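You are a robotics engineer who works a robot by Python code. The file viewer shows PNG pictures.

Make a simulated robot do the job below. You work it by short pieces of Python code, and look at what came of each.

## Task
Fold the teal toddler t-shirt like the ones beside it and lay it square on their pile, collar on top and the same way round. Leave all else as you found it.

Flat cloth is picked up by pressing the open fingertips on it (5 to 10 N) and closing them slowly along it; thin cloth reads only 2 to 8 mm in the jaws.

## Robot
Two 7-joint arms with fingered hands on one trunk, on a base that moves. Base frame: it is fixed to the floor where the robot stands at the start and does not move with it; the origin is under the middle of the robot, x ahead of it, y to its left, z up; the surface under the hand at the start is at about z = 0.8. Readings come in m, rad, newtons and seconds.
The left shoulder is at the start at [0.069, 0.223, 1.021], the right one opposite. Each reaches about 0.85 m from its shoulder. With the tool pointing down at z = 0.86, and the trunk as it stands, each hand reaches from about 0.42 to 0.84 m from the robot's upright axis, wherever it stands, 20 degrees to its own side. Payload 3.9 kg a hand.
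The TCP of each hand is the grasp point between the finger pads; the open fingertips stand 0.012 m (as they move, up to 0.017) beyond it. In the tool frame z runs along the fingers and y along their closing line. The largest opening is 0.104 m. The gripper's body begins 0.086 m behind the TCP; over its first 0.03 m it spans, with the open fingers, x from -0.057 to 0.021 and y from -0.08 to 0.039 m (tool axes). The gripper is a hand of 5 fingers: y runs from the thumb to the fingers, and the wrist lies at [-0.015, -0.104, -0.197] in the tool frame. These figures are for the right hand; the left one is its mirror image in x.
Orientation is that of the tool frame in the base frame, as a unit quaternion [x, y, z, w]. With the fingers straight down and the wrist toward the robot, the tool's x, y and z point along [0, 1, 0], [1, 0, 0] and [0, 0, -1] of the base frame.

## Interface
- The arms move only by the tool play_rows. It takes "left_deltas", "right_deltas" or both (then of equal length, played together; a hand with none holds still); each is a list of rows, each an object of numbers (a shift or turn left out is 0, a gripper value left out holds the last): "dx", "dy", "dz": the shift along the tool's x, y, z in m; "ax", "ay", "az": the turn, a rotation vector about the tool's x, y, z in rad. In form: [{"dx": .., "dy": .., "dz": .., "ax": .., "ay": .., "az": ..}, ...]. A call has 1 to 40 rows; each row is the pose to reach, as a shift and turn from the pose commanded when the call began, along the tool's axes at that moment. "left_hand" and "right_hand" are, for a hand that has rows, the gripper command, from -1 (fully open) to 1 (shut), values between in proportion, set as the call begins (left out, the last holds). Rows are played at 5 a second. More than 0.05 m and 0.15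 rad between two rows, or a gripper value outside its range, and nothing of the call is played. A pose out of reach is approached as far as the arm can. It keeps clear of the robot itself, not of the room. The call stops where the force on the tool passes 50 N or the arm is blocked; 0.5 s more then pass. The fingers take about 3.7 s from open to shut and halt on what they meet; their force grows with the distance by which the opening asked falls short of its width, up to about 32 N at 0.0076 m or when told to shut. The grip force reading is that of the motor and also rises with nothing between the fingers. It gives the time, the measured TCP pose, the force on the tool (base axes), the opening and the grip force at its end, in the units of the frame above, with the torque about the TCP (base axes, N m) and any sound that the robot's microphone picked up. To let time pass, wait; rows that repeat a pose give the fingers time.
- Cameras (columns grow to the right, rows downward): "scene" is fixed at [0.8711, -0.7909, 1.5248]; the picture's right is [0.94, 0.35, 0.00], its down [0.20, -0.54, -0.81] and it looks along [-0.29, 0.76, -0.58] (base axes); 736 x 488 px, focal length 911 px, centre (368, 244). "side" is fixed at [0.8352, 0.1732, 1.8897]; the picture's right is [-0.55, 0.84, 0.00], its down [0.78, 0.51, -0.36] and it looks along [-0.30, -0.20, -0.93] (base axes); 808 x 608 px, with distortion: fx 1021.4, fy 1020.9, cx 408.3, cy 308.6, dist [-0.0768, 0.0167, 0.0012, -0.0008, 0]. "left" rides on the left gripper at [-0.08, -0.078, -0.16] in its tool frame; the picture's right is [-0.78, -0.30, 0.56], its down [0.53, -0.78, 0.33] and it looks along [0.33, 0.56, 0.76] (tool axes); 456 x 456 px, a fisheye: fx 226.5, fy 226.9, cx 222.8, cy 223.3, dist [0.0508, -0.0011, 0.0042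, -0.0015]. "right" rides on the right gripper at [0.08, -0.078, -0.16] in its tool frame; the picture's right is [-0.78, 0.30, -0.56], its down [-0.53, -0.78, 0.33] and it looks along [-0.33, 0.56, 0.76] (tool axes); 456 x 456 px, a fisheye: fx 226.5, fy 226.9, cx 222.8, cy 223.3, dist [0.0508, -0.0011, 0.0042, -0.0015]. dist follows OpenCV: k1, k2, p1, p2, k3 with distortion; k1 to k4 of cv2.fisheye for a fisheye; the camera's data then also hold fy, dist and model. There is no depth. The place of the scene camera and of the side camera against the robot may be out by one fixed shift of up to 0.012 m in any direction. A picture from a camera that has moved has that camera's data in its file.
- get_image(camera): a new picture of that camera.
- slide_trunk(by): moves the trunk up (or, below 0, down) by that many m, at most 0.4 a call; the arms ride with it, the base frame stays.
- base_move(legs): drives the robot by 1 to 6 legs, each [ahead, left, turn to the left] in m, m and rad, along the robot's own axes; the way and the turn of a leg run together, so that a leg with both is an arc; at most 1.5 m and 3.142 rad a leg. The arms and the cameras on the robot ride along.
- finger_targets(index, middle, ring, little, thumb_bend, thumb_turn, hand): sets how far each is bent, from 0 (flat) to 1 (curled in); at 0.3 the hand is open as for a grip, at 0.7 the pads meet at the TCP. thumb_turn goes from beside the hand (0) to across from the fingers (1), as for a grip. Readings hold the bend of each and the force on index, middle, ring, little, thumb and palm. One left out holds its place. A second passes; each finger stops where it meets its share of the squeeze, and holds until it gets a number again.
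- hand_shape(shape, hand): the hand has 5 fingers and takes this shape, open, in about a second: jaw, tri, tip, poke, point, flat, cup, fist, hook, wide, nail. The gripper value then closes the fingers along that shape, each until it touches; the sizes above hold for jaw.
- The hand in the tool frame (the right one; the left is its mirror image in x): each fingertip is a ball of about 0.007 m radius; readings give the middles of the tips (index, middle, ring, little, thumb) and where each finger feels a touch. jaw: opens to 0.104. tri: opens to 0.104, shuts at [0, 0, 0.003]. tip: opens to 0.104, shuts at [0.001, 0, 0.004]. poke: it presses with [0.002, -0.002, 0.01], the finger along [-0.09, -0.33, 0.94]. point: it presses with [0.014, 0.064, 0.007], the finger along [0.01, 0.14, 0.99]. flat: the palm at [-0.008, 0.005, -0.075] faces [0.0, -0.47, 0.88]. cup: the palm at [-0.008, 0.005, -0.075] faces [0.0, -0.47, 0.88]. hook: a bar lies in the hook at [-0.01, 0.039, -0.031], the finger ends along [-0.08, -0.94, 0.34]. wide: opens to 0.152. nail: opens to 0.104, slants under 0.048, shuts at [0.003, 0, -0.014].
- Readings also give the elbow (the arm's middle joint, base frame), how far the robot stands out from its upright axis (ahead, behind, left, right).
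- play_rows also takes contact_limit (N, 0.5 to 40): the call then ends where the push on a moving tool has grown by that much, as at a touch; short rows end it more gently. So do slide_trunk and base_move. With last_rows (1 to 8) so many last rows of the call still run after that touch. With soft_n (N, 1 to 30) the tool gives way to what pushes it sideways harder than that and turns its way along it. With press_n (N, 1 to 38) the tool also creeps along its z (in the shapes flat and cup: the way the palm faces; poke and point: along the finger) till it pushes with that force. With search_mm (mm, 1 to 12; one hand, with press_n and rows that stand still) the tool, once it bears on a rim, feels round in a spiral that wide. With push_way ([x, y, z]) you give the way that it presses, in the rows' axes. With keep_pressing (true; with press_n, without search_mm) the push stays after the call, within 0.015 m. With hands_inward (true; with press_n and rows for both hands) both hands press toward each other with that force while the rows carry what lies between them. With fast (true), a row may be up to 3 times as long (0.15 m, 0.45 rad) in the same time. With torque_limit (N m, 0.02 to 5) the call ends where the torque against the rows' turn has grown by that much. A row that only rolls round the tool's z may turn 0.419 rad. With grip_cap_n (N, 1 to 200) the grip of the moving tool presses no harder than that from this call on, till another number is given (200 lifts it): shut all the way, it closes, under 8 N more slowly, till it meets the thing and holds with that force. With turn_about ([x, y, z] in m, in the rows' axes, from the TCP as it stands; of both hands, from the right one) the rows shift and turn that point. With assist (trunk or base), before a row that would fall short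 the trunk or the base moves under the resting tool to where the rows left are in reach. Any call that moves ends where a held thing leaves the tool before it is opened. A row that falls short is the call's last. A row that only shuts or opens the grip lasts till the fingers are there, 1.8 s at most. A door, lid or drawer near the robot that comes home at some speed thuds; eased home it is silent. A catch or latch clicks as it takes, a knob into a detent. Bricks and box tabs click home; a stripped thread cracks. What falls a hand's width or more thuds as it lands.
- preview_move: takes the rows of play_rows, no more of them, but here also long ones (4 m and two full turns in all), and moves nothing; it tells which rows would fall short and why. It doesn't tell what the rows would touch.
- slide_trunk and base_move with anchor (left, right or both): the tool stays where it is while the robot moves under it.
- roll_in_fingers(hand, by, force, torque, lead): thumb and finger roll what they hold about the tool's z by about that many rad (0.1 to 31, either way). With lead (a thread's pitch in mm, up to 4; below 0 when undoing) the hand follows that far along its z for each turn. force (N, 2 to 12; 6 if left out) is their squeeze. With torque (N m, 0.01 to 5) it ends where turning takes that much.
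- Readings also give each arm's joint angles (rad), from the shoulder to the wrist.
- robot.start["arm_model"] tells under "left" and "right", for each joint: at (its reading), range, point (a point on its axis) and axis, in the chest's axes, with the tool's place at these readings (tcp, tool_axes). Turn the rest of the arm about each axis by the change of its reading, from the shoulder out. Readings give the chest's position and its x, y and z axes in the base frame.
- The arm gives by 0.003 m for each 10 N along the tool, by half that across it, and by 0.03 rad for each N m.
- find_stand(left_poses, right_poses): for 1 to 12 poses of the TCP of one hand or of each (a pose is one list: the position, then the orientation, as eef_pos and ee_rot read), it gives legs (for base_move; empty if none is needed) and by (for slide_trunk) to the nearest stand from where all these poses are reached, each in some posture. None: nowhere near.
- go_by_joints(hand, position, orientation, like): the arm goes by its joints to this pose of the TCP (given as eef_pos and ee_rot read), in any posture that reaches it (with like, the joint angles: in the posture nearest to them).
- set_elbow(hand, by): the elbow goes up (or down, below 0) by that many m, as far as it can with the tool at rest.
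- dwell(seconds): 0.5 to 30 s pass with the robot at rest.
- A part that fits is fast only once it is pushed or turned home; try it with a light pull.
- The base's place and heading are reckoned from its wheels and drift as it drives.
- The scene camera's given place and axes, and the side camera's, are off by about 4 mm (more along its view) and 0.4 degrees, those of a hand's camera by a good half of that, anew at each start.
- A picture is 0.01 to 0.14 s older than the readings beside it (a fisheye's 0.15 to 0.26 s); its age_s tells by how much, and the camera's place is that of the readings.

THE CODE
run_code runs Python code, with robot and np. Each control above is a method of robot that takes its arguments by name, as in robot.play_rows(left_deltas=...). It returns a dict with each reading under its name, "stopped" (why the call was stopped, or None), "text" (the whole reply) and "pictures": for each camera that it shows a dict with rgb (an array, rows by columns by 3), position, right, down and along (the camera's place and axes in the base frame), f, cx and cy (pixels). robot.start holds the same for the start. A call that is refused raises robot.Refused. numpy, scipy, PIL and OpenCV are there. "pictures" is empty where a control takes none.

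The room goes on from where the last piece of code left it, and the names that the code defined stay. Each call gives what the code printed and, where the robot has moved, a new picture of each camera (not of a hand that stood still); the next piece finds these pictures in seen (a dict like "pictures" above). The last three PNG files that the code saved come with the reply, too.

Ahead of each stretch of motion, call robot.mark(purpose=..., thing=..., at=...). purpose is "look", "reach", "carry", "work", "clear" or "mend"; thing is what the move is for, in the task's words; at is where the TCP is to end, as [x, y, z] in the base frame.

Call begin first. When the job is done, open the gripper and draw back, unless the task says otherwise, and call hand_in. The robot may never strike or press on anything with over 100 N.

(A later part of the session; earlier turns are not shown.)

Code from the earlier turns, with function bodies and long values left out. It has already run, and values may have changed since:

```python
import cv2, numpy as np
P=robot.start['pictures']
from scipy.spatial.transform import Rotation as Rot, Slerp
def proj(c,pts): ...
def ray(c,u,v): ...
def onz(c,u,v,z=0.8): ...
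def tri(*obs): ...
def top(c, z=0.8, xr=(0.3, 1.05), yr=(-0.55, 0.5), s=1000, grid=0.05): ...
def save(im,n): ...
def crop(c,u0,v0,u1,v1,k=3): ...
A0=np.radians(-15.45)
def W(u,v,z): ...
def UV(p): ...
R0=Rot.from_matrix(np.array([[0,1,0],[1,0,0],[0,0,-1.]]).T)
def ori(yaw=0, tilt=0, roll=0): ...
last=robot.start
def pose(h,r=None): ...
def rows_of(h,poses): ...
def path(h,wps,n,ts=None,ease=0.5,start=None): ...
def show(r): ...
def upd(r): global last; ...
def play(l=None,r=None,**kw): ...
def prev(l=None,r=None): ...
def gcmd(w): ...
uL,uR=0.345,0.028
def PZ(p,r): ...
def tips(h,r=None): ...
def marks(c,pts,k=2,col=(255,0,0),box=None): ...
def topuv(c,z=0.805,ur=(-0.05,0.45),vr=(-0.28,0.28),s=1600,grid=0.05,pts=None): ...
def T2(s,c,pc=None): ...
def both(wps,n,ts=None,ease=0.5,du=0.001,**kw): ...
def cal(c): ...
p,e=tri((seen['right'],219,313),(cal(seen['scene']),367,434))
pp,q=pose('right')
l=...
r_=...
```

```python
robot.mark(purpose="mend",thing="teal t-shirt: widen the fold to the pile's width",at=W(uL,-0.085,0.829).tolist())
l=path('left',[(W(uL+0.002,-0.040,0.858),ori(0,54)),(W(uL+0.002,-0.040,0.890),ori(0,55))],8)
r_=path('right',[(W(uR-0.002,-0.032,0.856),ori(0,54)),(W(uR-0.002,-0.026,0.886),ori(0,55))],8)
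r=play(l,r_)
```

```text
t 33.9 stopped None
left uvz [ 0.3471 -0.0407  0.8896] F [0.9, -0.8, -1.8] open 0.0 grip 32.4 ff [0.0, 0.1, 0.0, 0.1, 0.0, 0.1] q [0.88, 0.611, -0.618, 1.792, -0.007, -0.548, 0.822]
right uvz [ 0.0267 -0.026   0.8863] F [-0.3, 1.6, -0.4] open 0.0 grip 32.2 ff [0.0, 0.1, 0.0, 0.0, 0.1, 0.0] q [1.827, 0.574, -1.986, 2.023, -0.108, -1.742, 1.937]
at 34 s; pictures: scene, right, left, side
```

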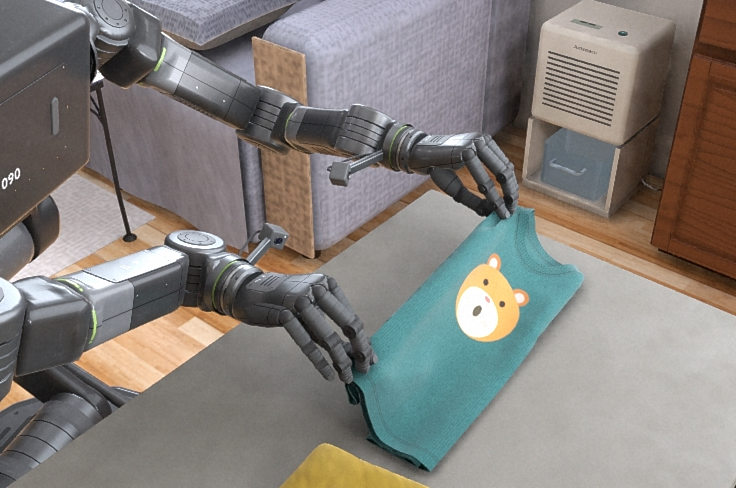

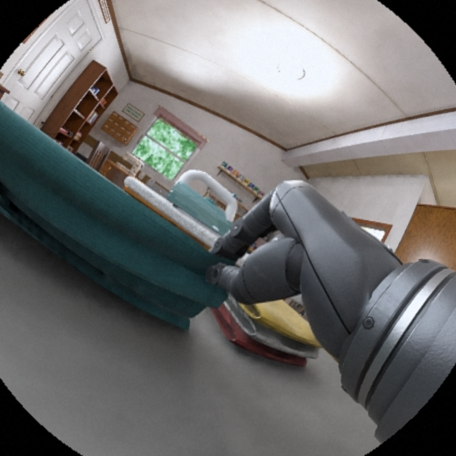

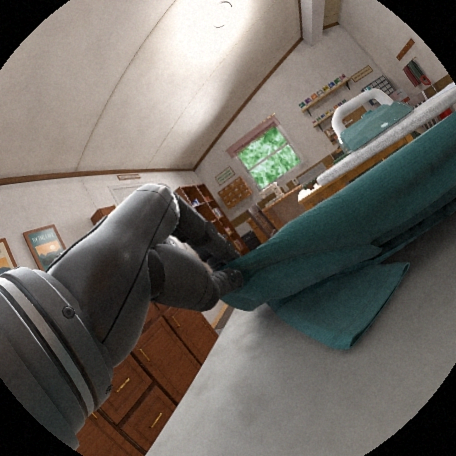

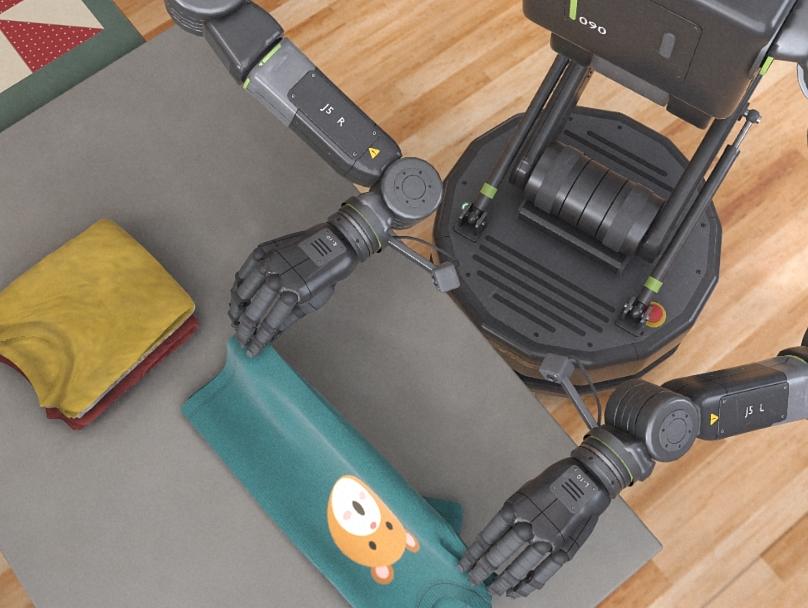

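```python
save(np.hstack([crop(seen['scene'],320,368,460,488,6),crop(seen['right'],130,220,270,340,6)]),'a.png')
save(np.vstack([topuv(cal(seen['side']),z=0.812,vr=(-0.12,0.13),s=2200,grid=0.02),topuv(cal(seen['scene']),z=0.812,vr=(-0.12,0.13),s=2200,grid=0.02)]),'b.png')
```

```text
at 34 s; pictures: a.png, b.png
```

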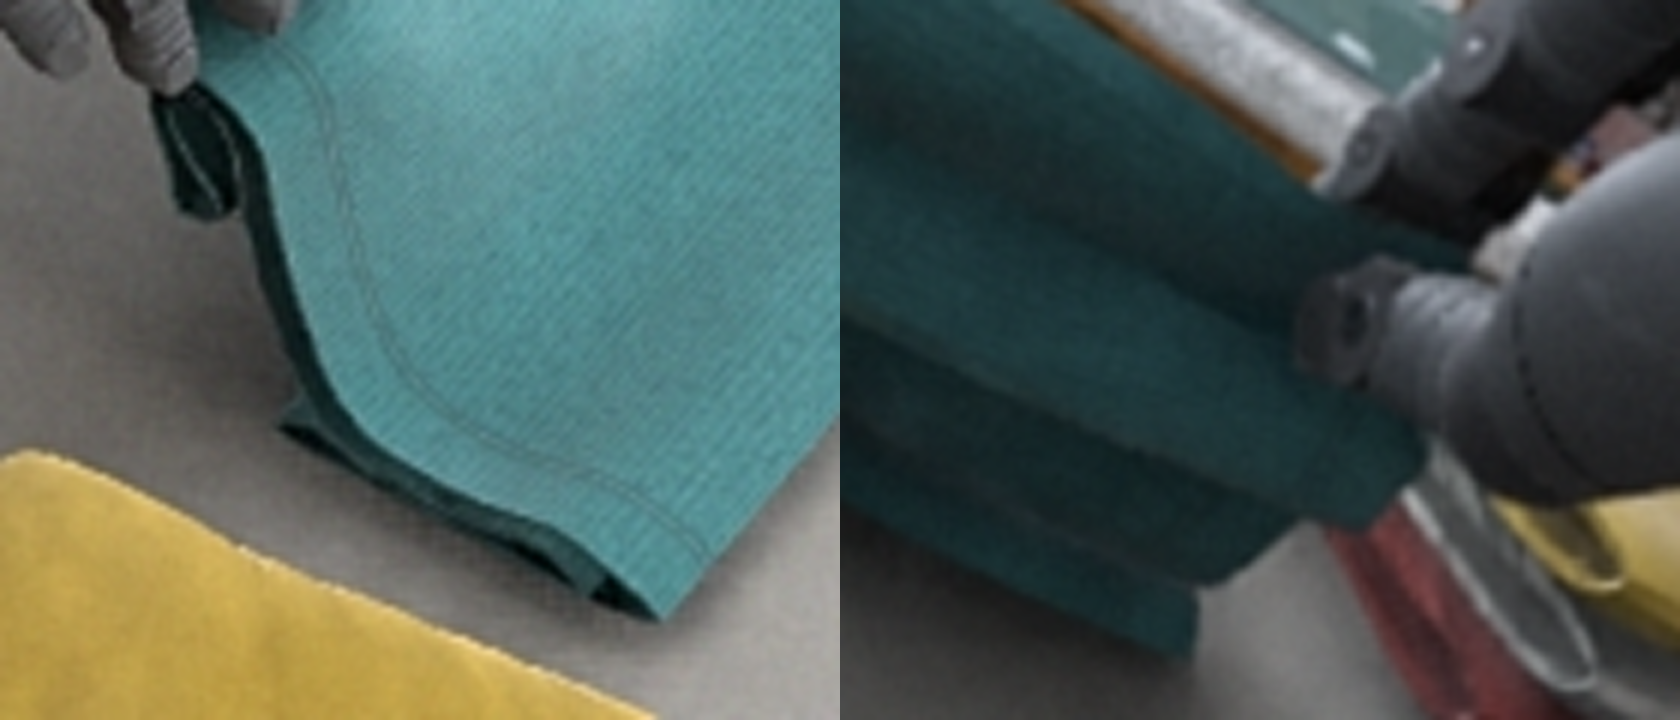

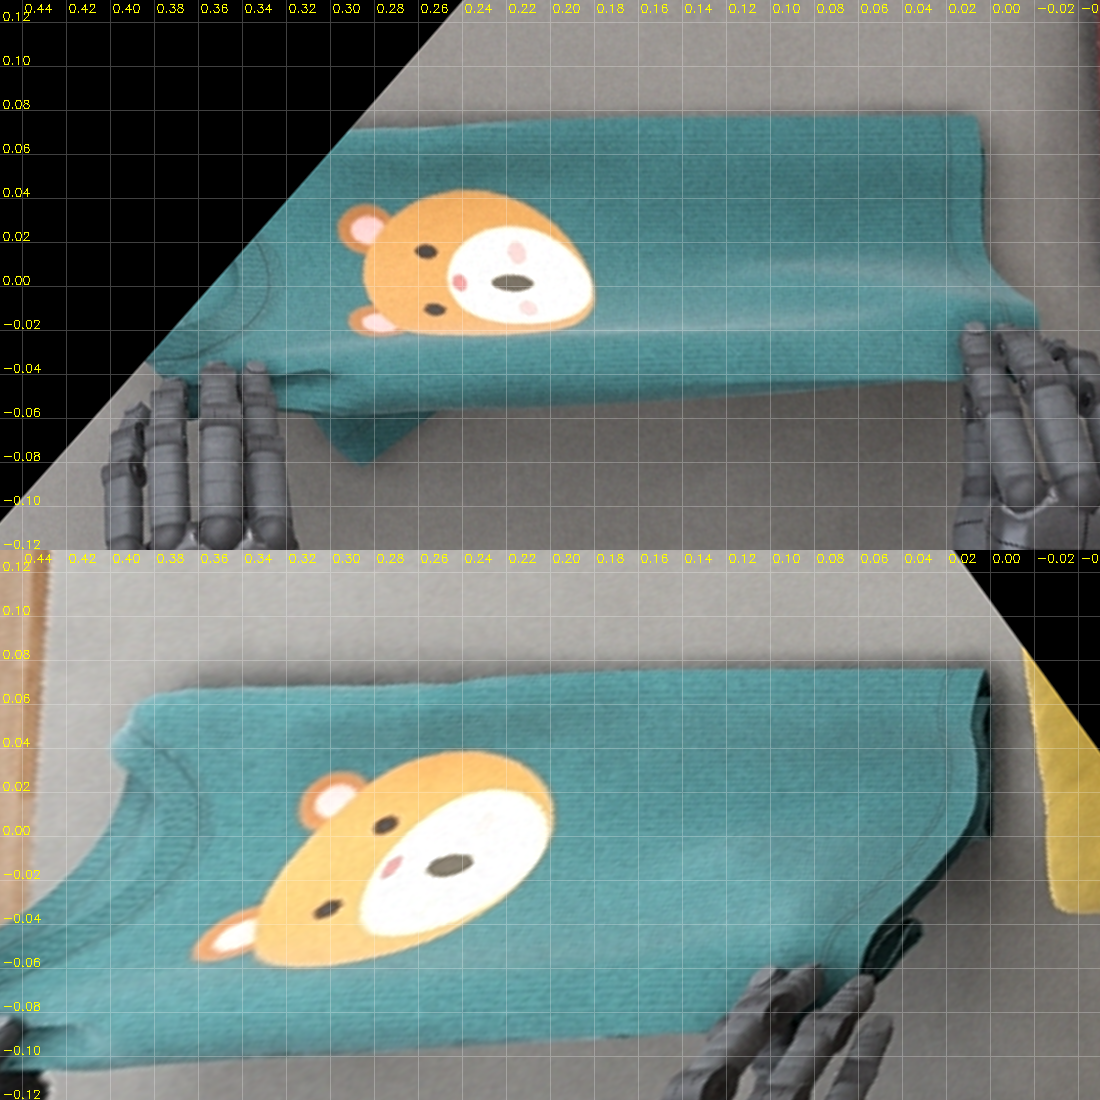

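```python
l=path('left',[(W(uL+0.002,-0.058,0.873),ori(0,56)),(W(uL+0.002,-0.073,0.849),ori(0,56)),(W(uL+0.002,-0.083,0.828),ori(0,52))],10,ts=[0,.33,.7,1])
r_=path('right',[(W(uR-0.002,-0.039,0.863),ori(0,56)),(W(uR-0.002,-0.055,0.840),ori(0,56)),(W(uR-0.002,-0.073,0.827),ori(0,52))],10,ts=[0,.33,.7,1])
r=play(l,r_)
```

```text
t 36.3 stopped None
left uvz [ 0.3468 -0.0825  0.8278] F [0.9, -0.8, -1.2] open 0.0 grip 32.2 ff [0.1, 0.0, 0.0, 0.0, 0.1, 0.1] q [0.667, 0.642, -0.553, 1.874, -0.098, -0.49, 0.843]
right uvz [ 0.026  -0.0732  0.8272] F [-0.1, 1.6, 0.0] open 0.0 grip 32.3 ff [0.0, 0.1, 0.0, 0.0, 0.0, 0.0] q [1.714, 0.532, -2.047, 2.093, -0.171, -1.871, 2.0]
at 36 s; pictures: scene, right, left, side
```

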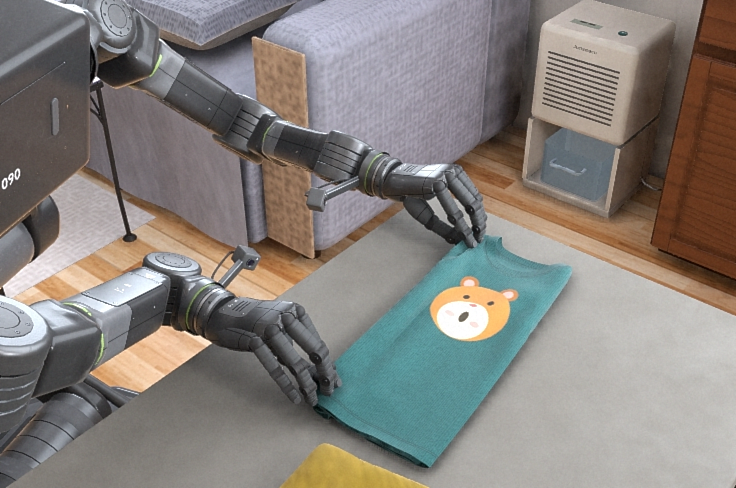

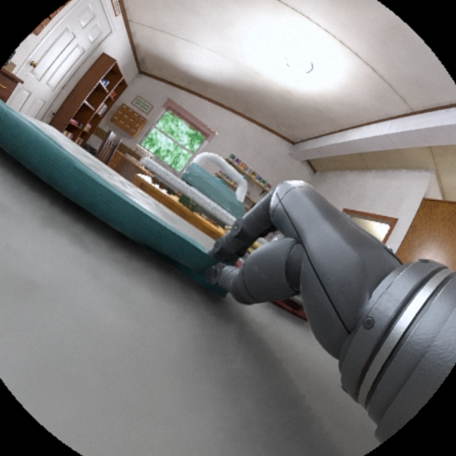

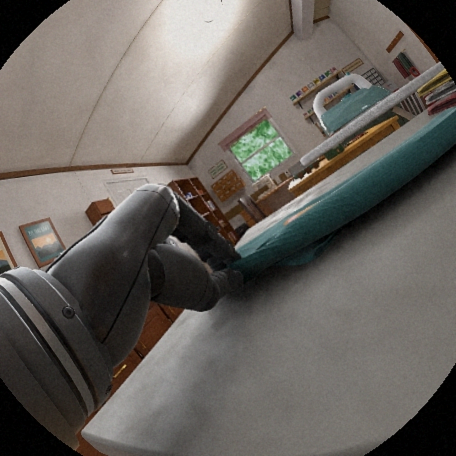

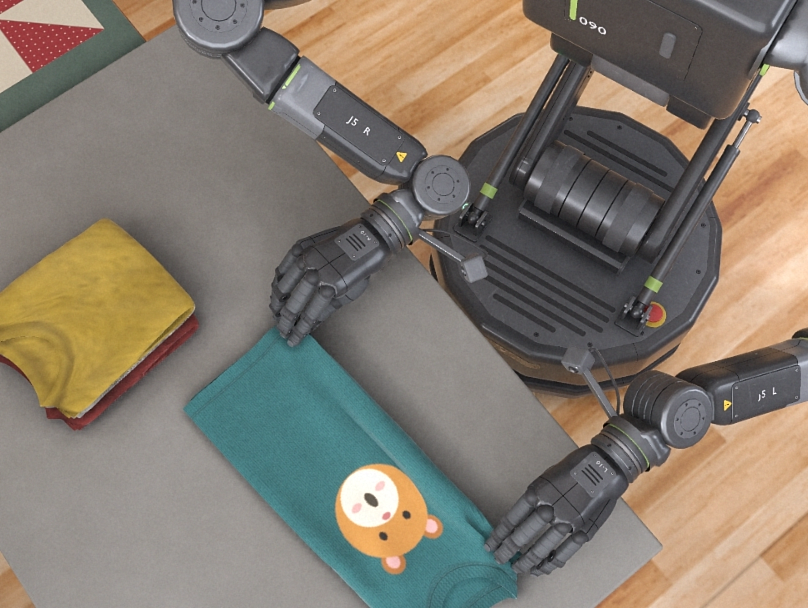

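```python
save(np.hstack([crop(seen['scene'],305,378,445,488,6),crop(seen['right'],130,220,270,330,6)]),'a.png')
save(np.vstack([topuv(cal(seen['side']),z=0.817,vr=(-0.13,0.12),s=2200,grid=0.02),topuv(cal(seen['scene']),z=0.817,vr=(-0.13,0.12),s=2200,grid=0.02)]),'b.png')
```

```text
at 36 s; pictures: a.png, b.png
```

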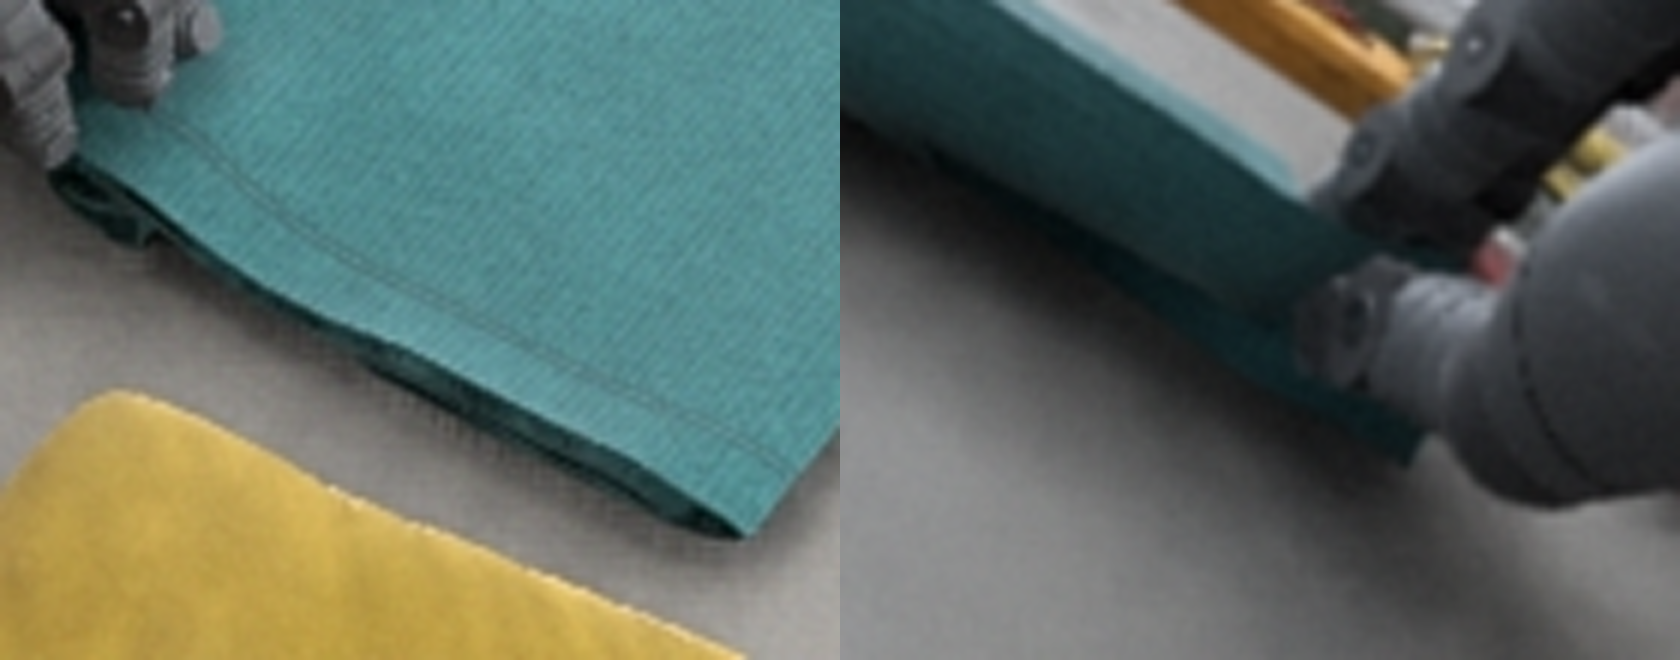

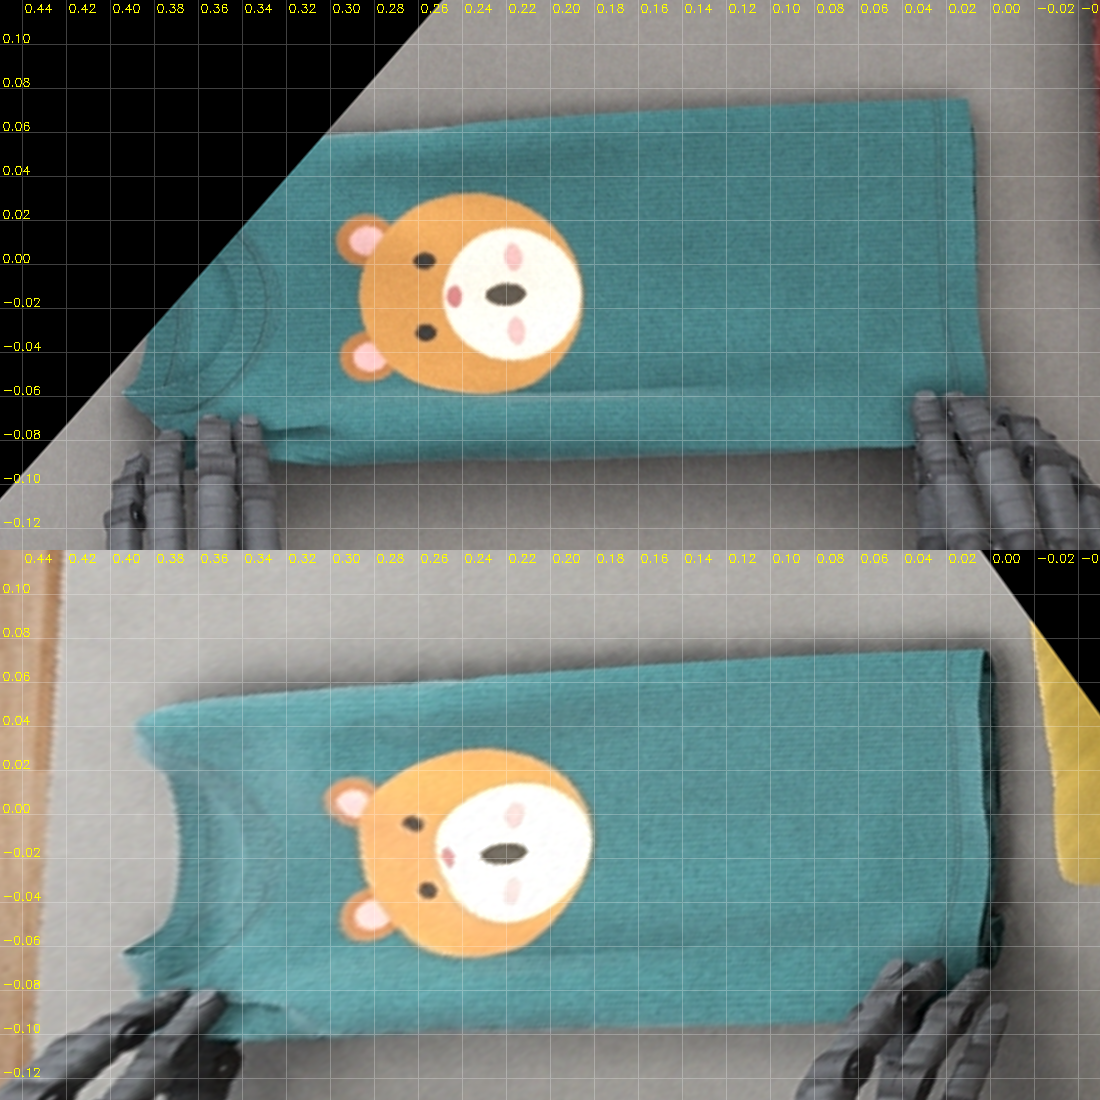

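```python
robot.mark(purpose="clear",thing="teal t-shirt: let go of the side fold",at=W(uL,-0.14,0.89).tolist())
l=path('left',[(W(uL+0.002,-0.084,0.833),ori(0,45))],6,ease=0)
r_=path('right',[(W(uR-0.002,-0.075,0.832),ori(0,45))],6,ease=0)
l+=path('left',[(W(uL+0.002,-0.115,0.845),ori(0,38)),(W(uL,-0.145,0.89),ori(0,20))],8,start=l[-1])
r_+=path('right',[(W(uR-0.002,-0.106,0.844),ori(0,38)),(W(uR,-0.135,0.89),ori(0,20))],8,start=r_[-1])
r=play(l,r_,left_hand=gcmd(0.032),right_hand=gcmd(0.032))
```

```text
t 39.6 stopped None
left uvz [ 0.3452 -0.1444  0.8907] F [0.1, 0.1, -0.4] open 0.033 grip 0.1 ff [0.0, 0.0, 0.0, 0.1, 0.0, 0.0] q [1.204, 0.841, -0.759, 2.028, 0.747, -1.251, 0.665]
right uvz [ 0.0274 -0.1353  0.8895] F [-0.3, 0.4, -0.1] open 0.0331 grip 0.1 ff [0.0, 0.1, 0.0, 0.0, 0.0, 0.0] q [1.874, 0.621, -1.597, 2.243, 0.682, -1.822, 1.78]
at 40 s; pictures: scene, right, left, side
```

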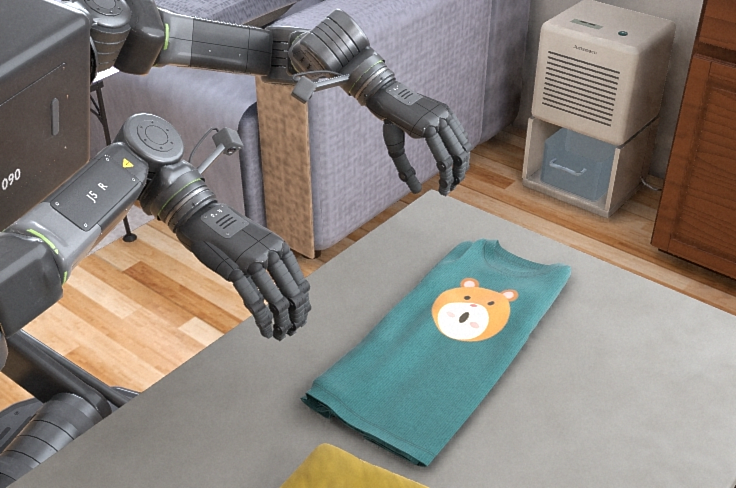

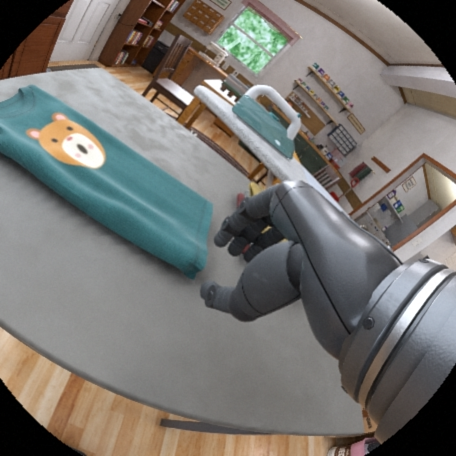

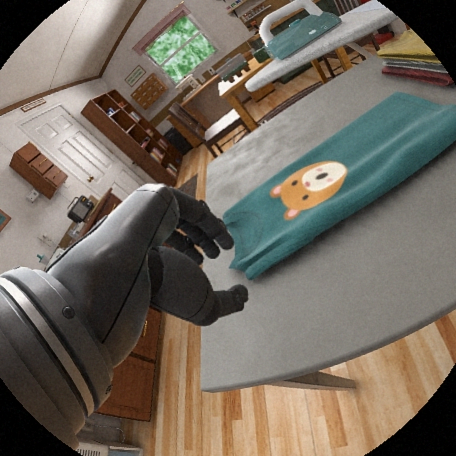

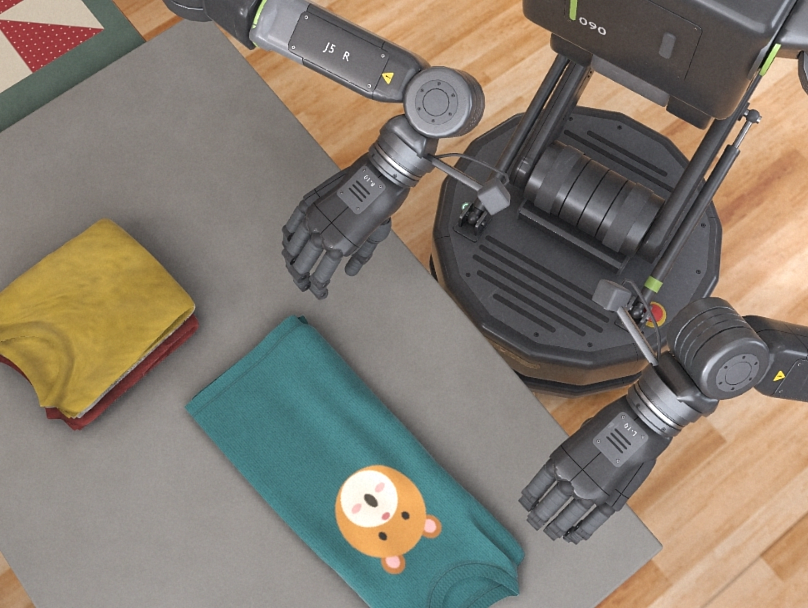

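```python
save(crop(seen['scene'],290,210,600,488,3.5),'a.png')
save(np.vstack([topuv(cal(seen['side']),z=0.815,vr=(-0.13,0.12),s=2200,grid=0.02),topuv(cal(seen['scene']),z=0.815,vr=(-0.13,0.12),s=2200,grid=0.02)]),'b.png')
save(np.hstack([crop(seen['left'],180,100,456,330,3),crop(seen['right'],0,100,276,330,3)]),'c.png')
```

```text
at 40 s; pictures: a.png, b.png, c.png
```

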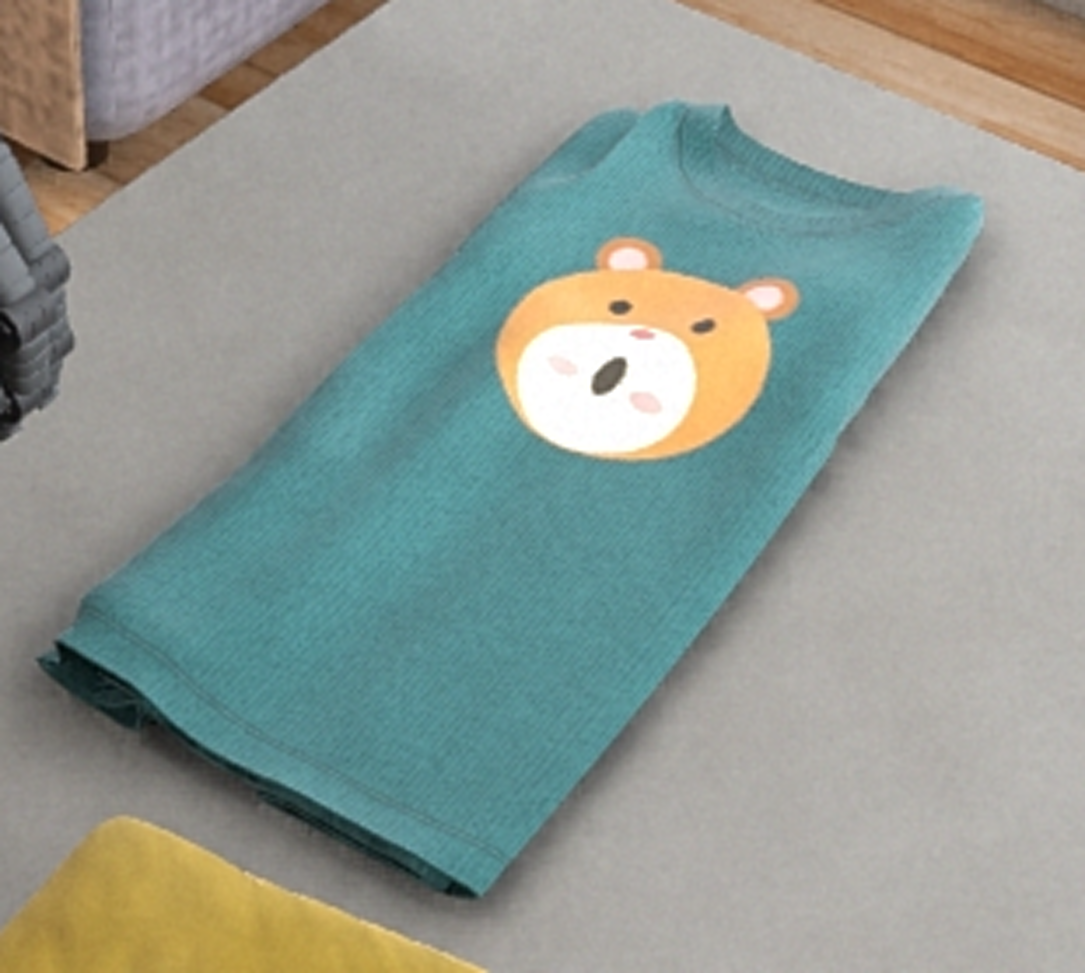

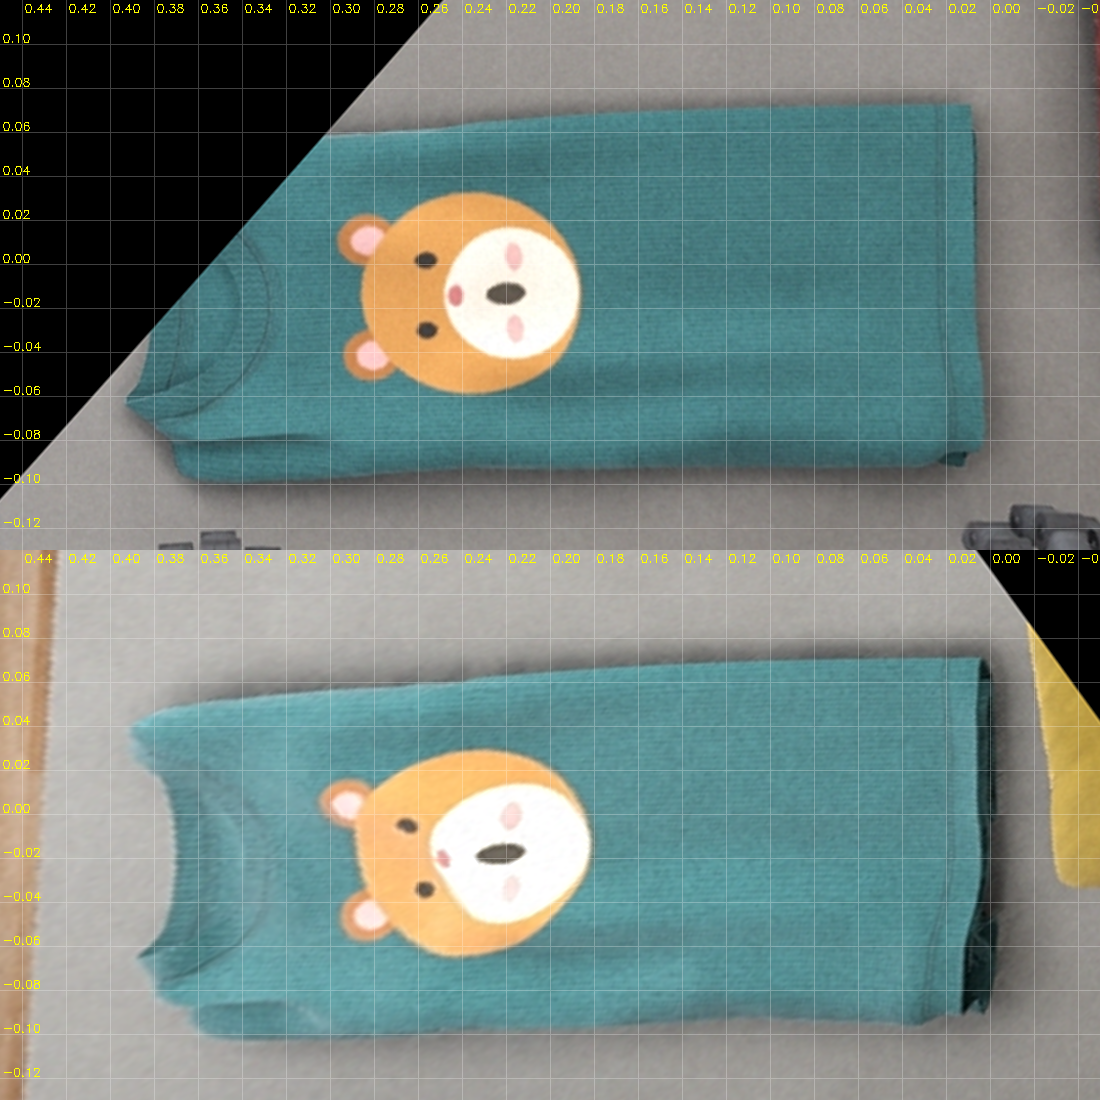

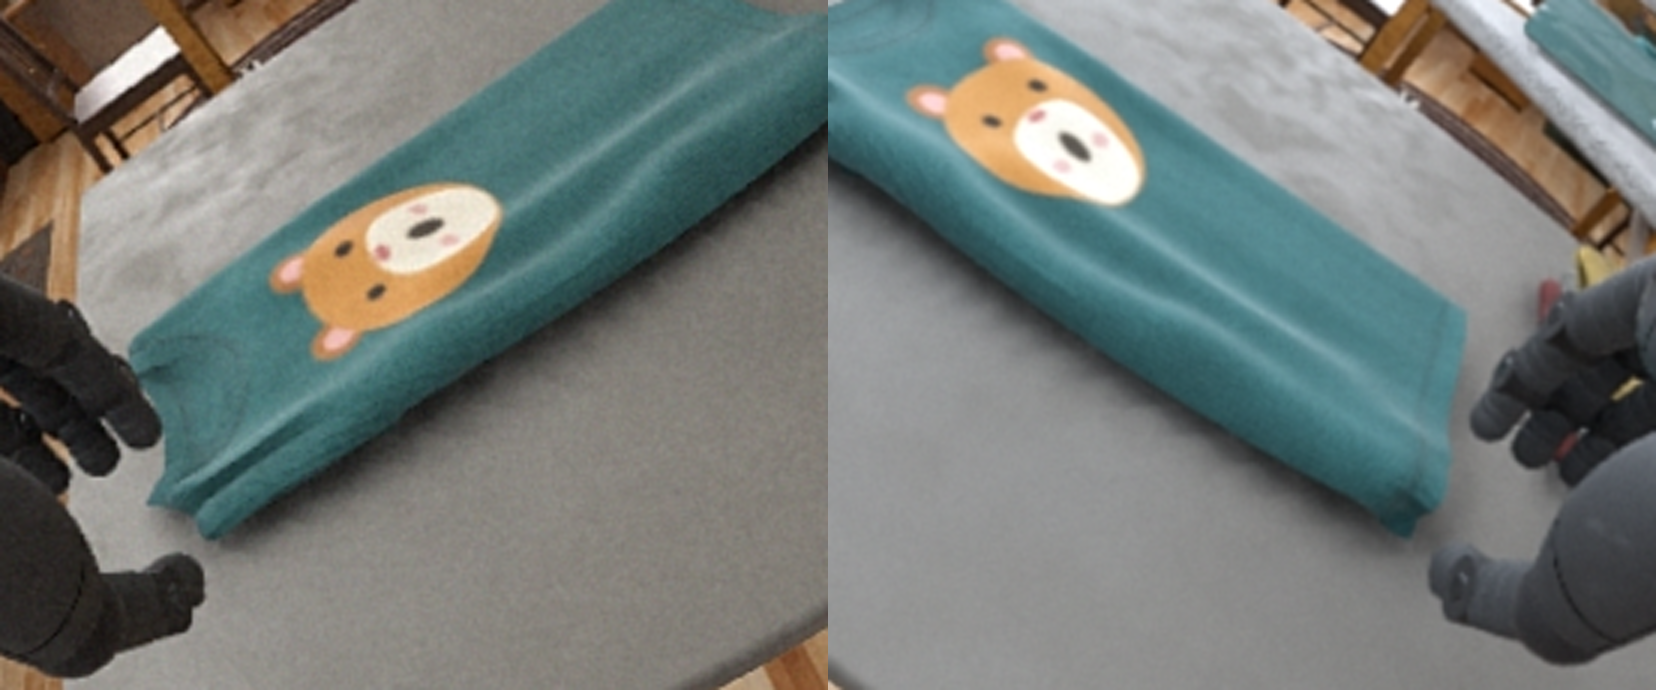

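```python
def base_uv():
    x,y,h=last['robot x, y, heading'];a=UV([x,y,0]);return a[0],a[1],np.degrees(h-A0)
print(base_uv())
def grip_pair(u,v,z,phi,tilt=0,half=0.06,toe=18,lean=12,pitch=2.5):
    # pair of hands on a fold line; phi = direction of the collar (deg from V), tilt about the fold line
    G=Rot.from_euler('z',A0+np.radians(phi))*Rot.from_euler('y',-np.radians(tilt))
    out=[]
    for sg in(1,-1):
        loc=Rot.from_euler('z',-sg*np.radians(toe))*Rot.from_euler('x',-sg*np.radians(lean))*Rot.from_euler('y',-np.radians(pitch))*R0
        out.append((W(u,v,z)+G.apply([0,sg*half,0]),G*loc))
    return out
a,b=grip_pair(0.188,-0.012,0.815,92)
for nm,(p,q),sg in(('L',a,-1),('R',b,1)):
    print(nm,UV(p),'cam',UV(p+q.apply([sg*0.085,-0.086,-0.171])),'wrist',UV(p+q.apply([-sg*0.015,-0.104,-0.197])))
    for t in([0.006,0.03,0.0045],[-0.011,0.03,0.004],[-0.027,0.03,0],[0,-0.03,0.003]): print('   ',UV(p+q.apply([sg*t[0],t[1],t[2]])))
def to_cur(pq,st,dz=0):
    # pose as it would stand against the robot if the robot were at stand st=(u,v,beta)
    x,y,h=last['robot x, y, heading'];o=W(st[0],st[1],0);Rz=Rot.from_euler('z',h-(A0+np.radians(st[2])))
    return np.array([x,y,-dz])+Rz.apply(pq[0]-o),Rz*pq[1]
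plan=[(0.15,-0.03,0.90,70,0),(0.188,-0.012,0.815,92,0),(0.23,-0.012,0.92,92,10),(0.2,0.0,1.06,85,20),(0.03,0.10,1.06,45,25),(-0.128,0.19,1.04,3.4,25),(-0.134,0.10,0.94,3.4,35),(-0.139,0.02,0.885,3.4,45)]
def test(st,plan=plan,**kw):
    ps=[grip_pair(*p,**kw) for p in plan]
    res=robot.preview_move(left_deltas=rows_of('left',[to_cur(p[0],st) for p in ps]),right_deltas=rows_of('right',[to_cur(p[1],st) for p in ps]))
    print(st,[l for l in res['text'].split('\n') if 'fingertips' not in l])
for st in[(-0.15,-0.55,35),(-0.08,-0.53,30),(-0.05,-0.52,40),(-0.12,-0.50,45),(0.0,-0.52,20)]: test(st)
```

```text
(np.float64(0.0107), np.float64(-0.664), np.float64(15.507295779513083))
L [ 0.1859 -0.072   0.815 ] cam [ 0.0828 -0.0512  0.9961] wrist [ 0.0928 -0.1555  1.    ]
    [ 0.2131 -0.0574  0.8131]
    [ 0.2177 -0.0735  0.8101]
    [ 0.2221 -0.0894  0.8107]
    [ 0.157  -0.0793  0.8108]
R [0.1901 0.048  0.815 ] cam [0.0858 0.0344 0.9961] wrist [0.1031 0.1378 1.    ]
    [0.2162 0.0315 0.8131]
    [0.2219 0.0472 0.8101]
    [0.2274 0.0628 0.8107]
    [0.1617 0.0573 0.8108]
(-0.15, -0.55, 35) ["left hand would fall short: row 6, 7 (row 6: the arm would meet the robot's body; short by 0.064 m and 0.227 rad; the last pose is in reach with the trunk moved by 0.05 m; with assist the robot looks for a place from which the rows are in reach)", 'right hand would fall short: row 2, 3, 4, 8 (row 2: the arm is stretched; short by 0.012 m and 0.035 rad; the last pose is in reach with the trunk moved by 0.05 m; with assist the robot looks for a place from which the rows are in reach)']
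(-0.08, -0.53, 30) ["left hand would fall short: row 6 (row 6: the arm would meet the robot's body; short by 0.042 m and 0.157 rad; another posture of the arm reaches the last pose; with assist the robot looks for a place from which the rows are in reach)", 'right hand would fall short: row 8 (row 8: joint 4 at its end (1 is at the shoulder); short by 0.031 m and 0.052 rad; the last pose is in reach with the trunk moved by 0.05 m; with assist the robot looks for a place from which the rows are in reach)']
(-0.05, -0.52, 40) ["left hand would fall short: row 6, 7 (row 6: the arm would meet the robot's body; short by 0.192 m and 0.716 rad; another posture of the arm reaches the last pose; with assist the robot looks for a place from which the rows are in reach)", 'right hand would fall short: row 8 (row 8: joint 4 at its end (1 is at the shoulder); short by 0.045 m and 0.087 rad; the last pose is in reach with the trunk moved by 0.05 m; with assist the robot looks for a place from which the rows are in reach)']
(-0.12, -0.5, 45) ["left hand would fall short: row 6, 7 (row 6: the arm would meet the robot's body; short by 0.115 m and 0.436 rad; another posture of the arm reaches the last pose; with assist the robot looks for a place from which the rows are in reach)", 'right hand would fall short: row 8 (row 8: joint 4 at its end (1 is at the shoulder); short by 0.099 m and 0.175 rad; the last pose is in reach with the trunk moved by 0.1 m; with assist the robot looks for a place from which the rows are in reach)']
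(0.0, -0.52, 20) ["left hand would fall short: row 6 (row 6: the arm would meet the robot's body; short by 0.013 m and 0.052 rad; another posture of the arm reaches the last pose; with assist the robot looks for a place from which the rows are in reach)"]
at 40 s; pictures: scene, side
```

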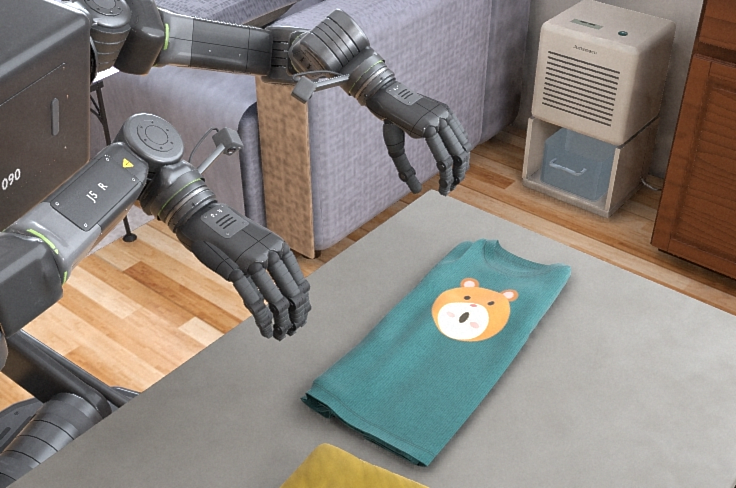

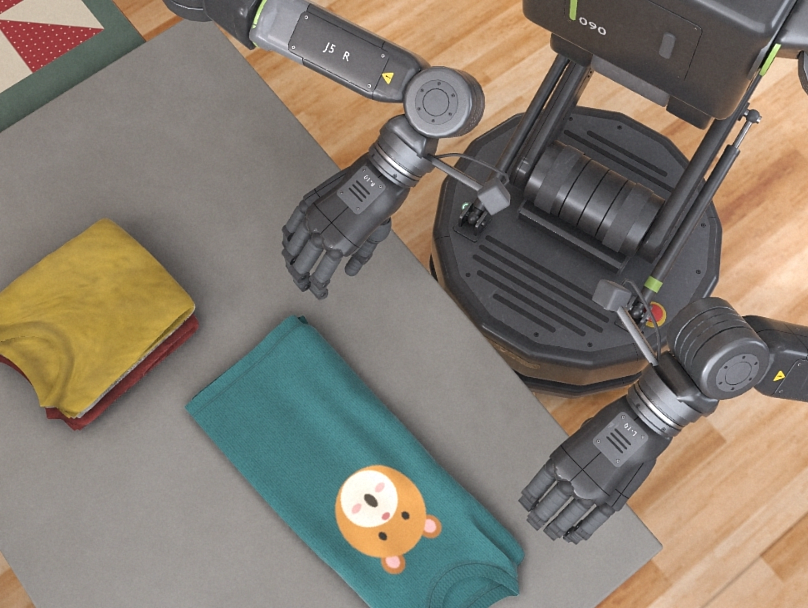

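```python
for st in[(-0.04,-0.53,15),(-0.04,-0.55,15),(0.0,-0.53,10),(-0.03,-0.53,5),(-0.06,-0.53,12),(0.0,-0.56,15.5),(-0.06,-0.53,20),(-0.02,-0.51,12)]: test(st)
save(crop(P['side'],420,0,808,400,2.2),'a.png')
```

```text
(-0.04, -0.53, 15) ['right hand would fall short: row 2, 3, 4 (row 2: the arm is stretched; short by 0.015 m and 0.052 rad; another posture of the arm reaches the last pose; with assist the robot looks for a place from which the rows are in reach)']
(-0.04, -0.55, 15) ['right hand would fall short: row 2, 3, 4 (row 2: the arm is stretched; short by 0.033 m and 0.122 rad; another posture of the arm reaches the last pose; with assist the robot looks for a place from which the rows are in reach)']
(0.0, -0.53, 10) ['right hand would fall short: row 2, 3, 4 (row 2: the arm is stretched; short by 0.014 m and 0.052 rad; another posture of the arm reaches the last pose; with assist the robot looks for a place from which the rows are in reach)']
(-0.03, -0.53, 5) ['right hand would fall short: row 2, 3, 4, 5 (row 2: the arm is stretched; short by 0.053 m and 0.192 rad; another posture of the arm reaches the last pose; with assist the robot looks for a place from which the rows are in reach)']
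(-0.06, -0.53, 12) ['right hand would fall short: row 2, 3, 4 (row 2: the arm is stretched; short by 0.039 m and 0.14 rad; another posture of the arm reaches the last pose; with assist the robot looks for a place from which the rows are in reach)']
(0.0, -0.56, 15.5) ['left hand would fall short: row 6 (row 6: joint 2 at its end (1 is at the shoulder); short by 0.019 m and 0.07 rad; the last pose is in reach with the trunk moved by 0.05 m; with assist the robot looks for a place from which the rows are in reach)', 'right hand would fall short: row 2, 3, 4 (row 2: the arm is stretched; short by 0.019 m and 0.07 rad; another posture of the arm reaches the last pose; with assist the robot looks for a place from which the rows are in reach)']
(-0.06, -0.53, 20) ['right hand would fall short: row 2, 3, 4 (row 2: the arm is stretched; short by 0.004 m and 0.017 rad; another posture of the arm reaches the last pose; with assist the robot looks for a place from which the rows are in reach)']
(-0.02, -0.51, 12) ['right hand would fall short: row 3 (row 3: joint 4 at its end (1 is at the shoulder); short by 0.048 m and 0.087 rad; another posture of the arm reaches the last pose; with assist the robot looks for a place from which the rows are in reach)']
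at 40 s; pictures: scene, side, a.png
```

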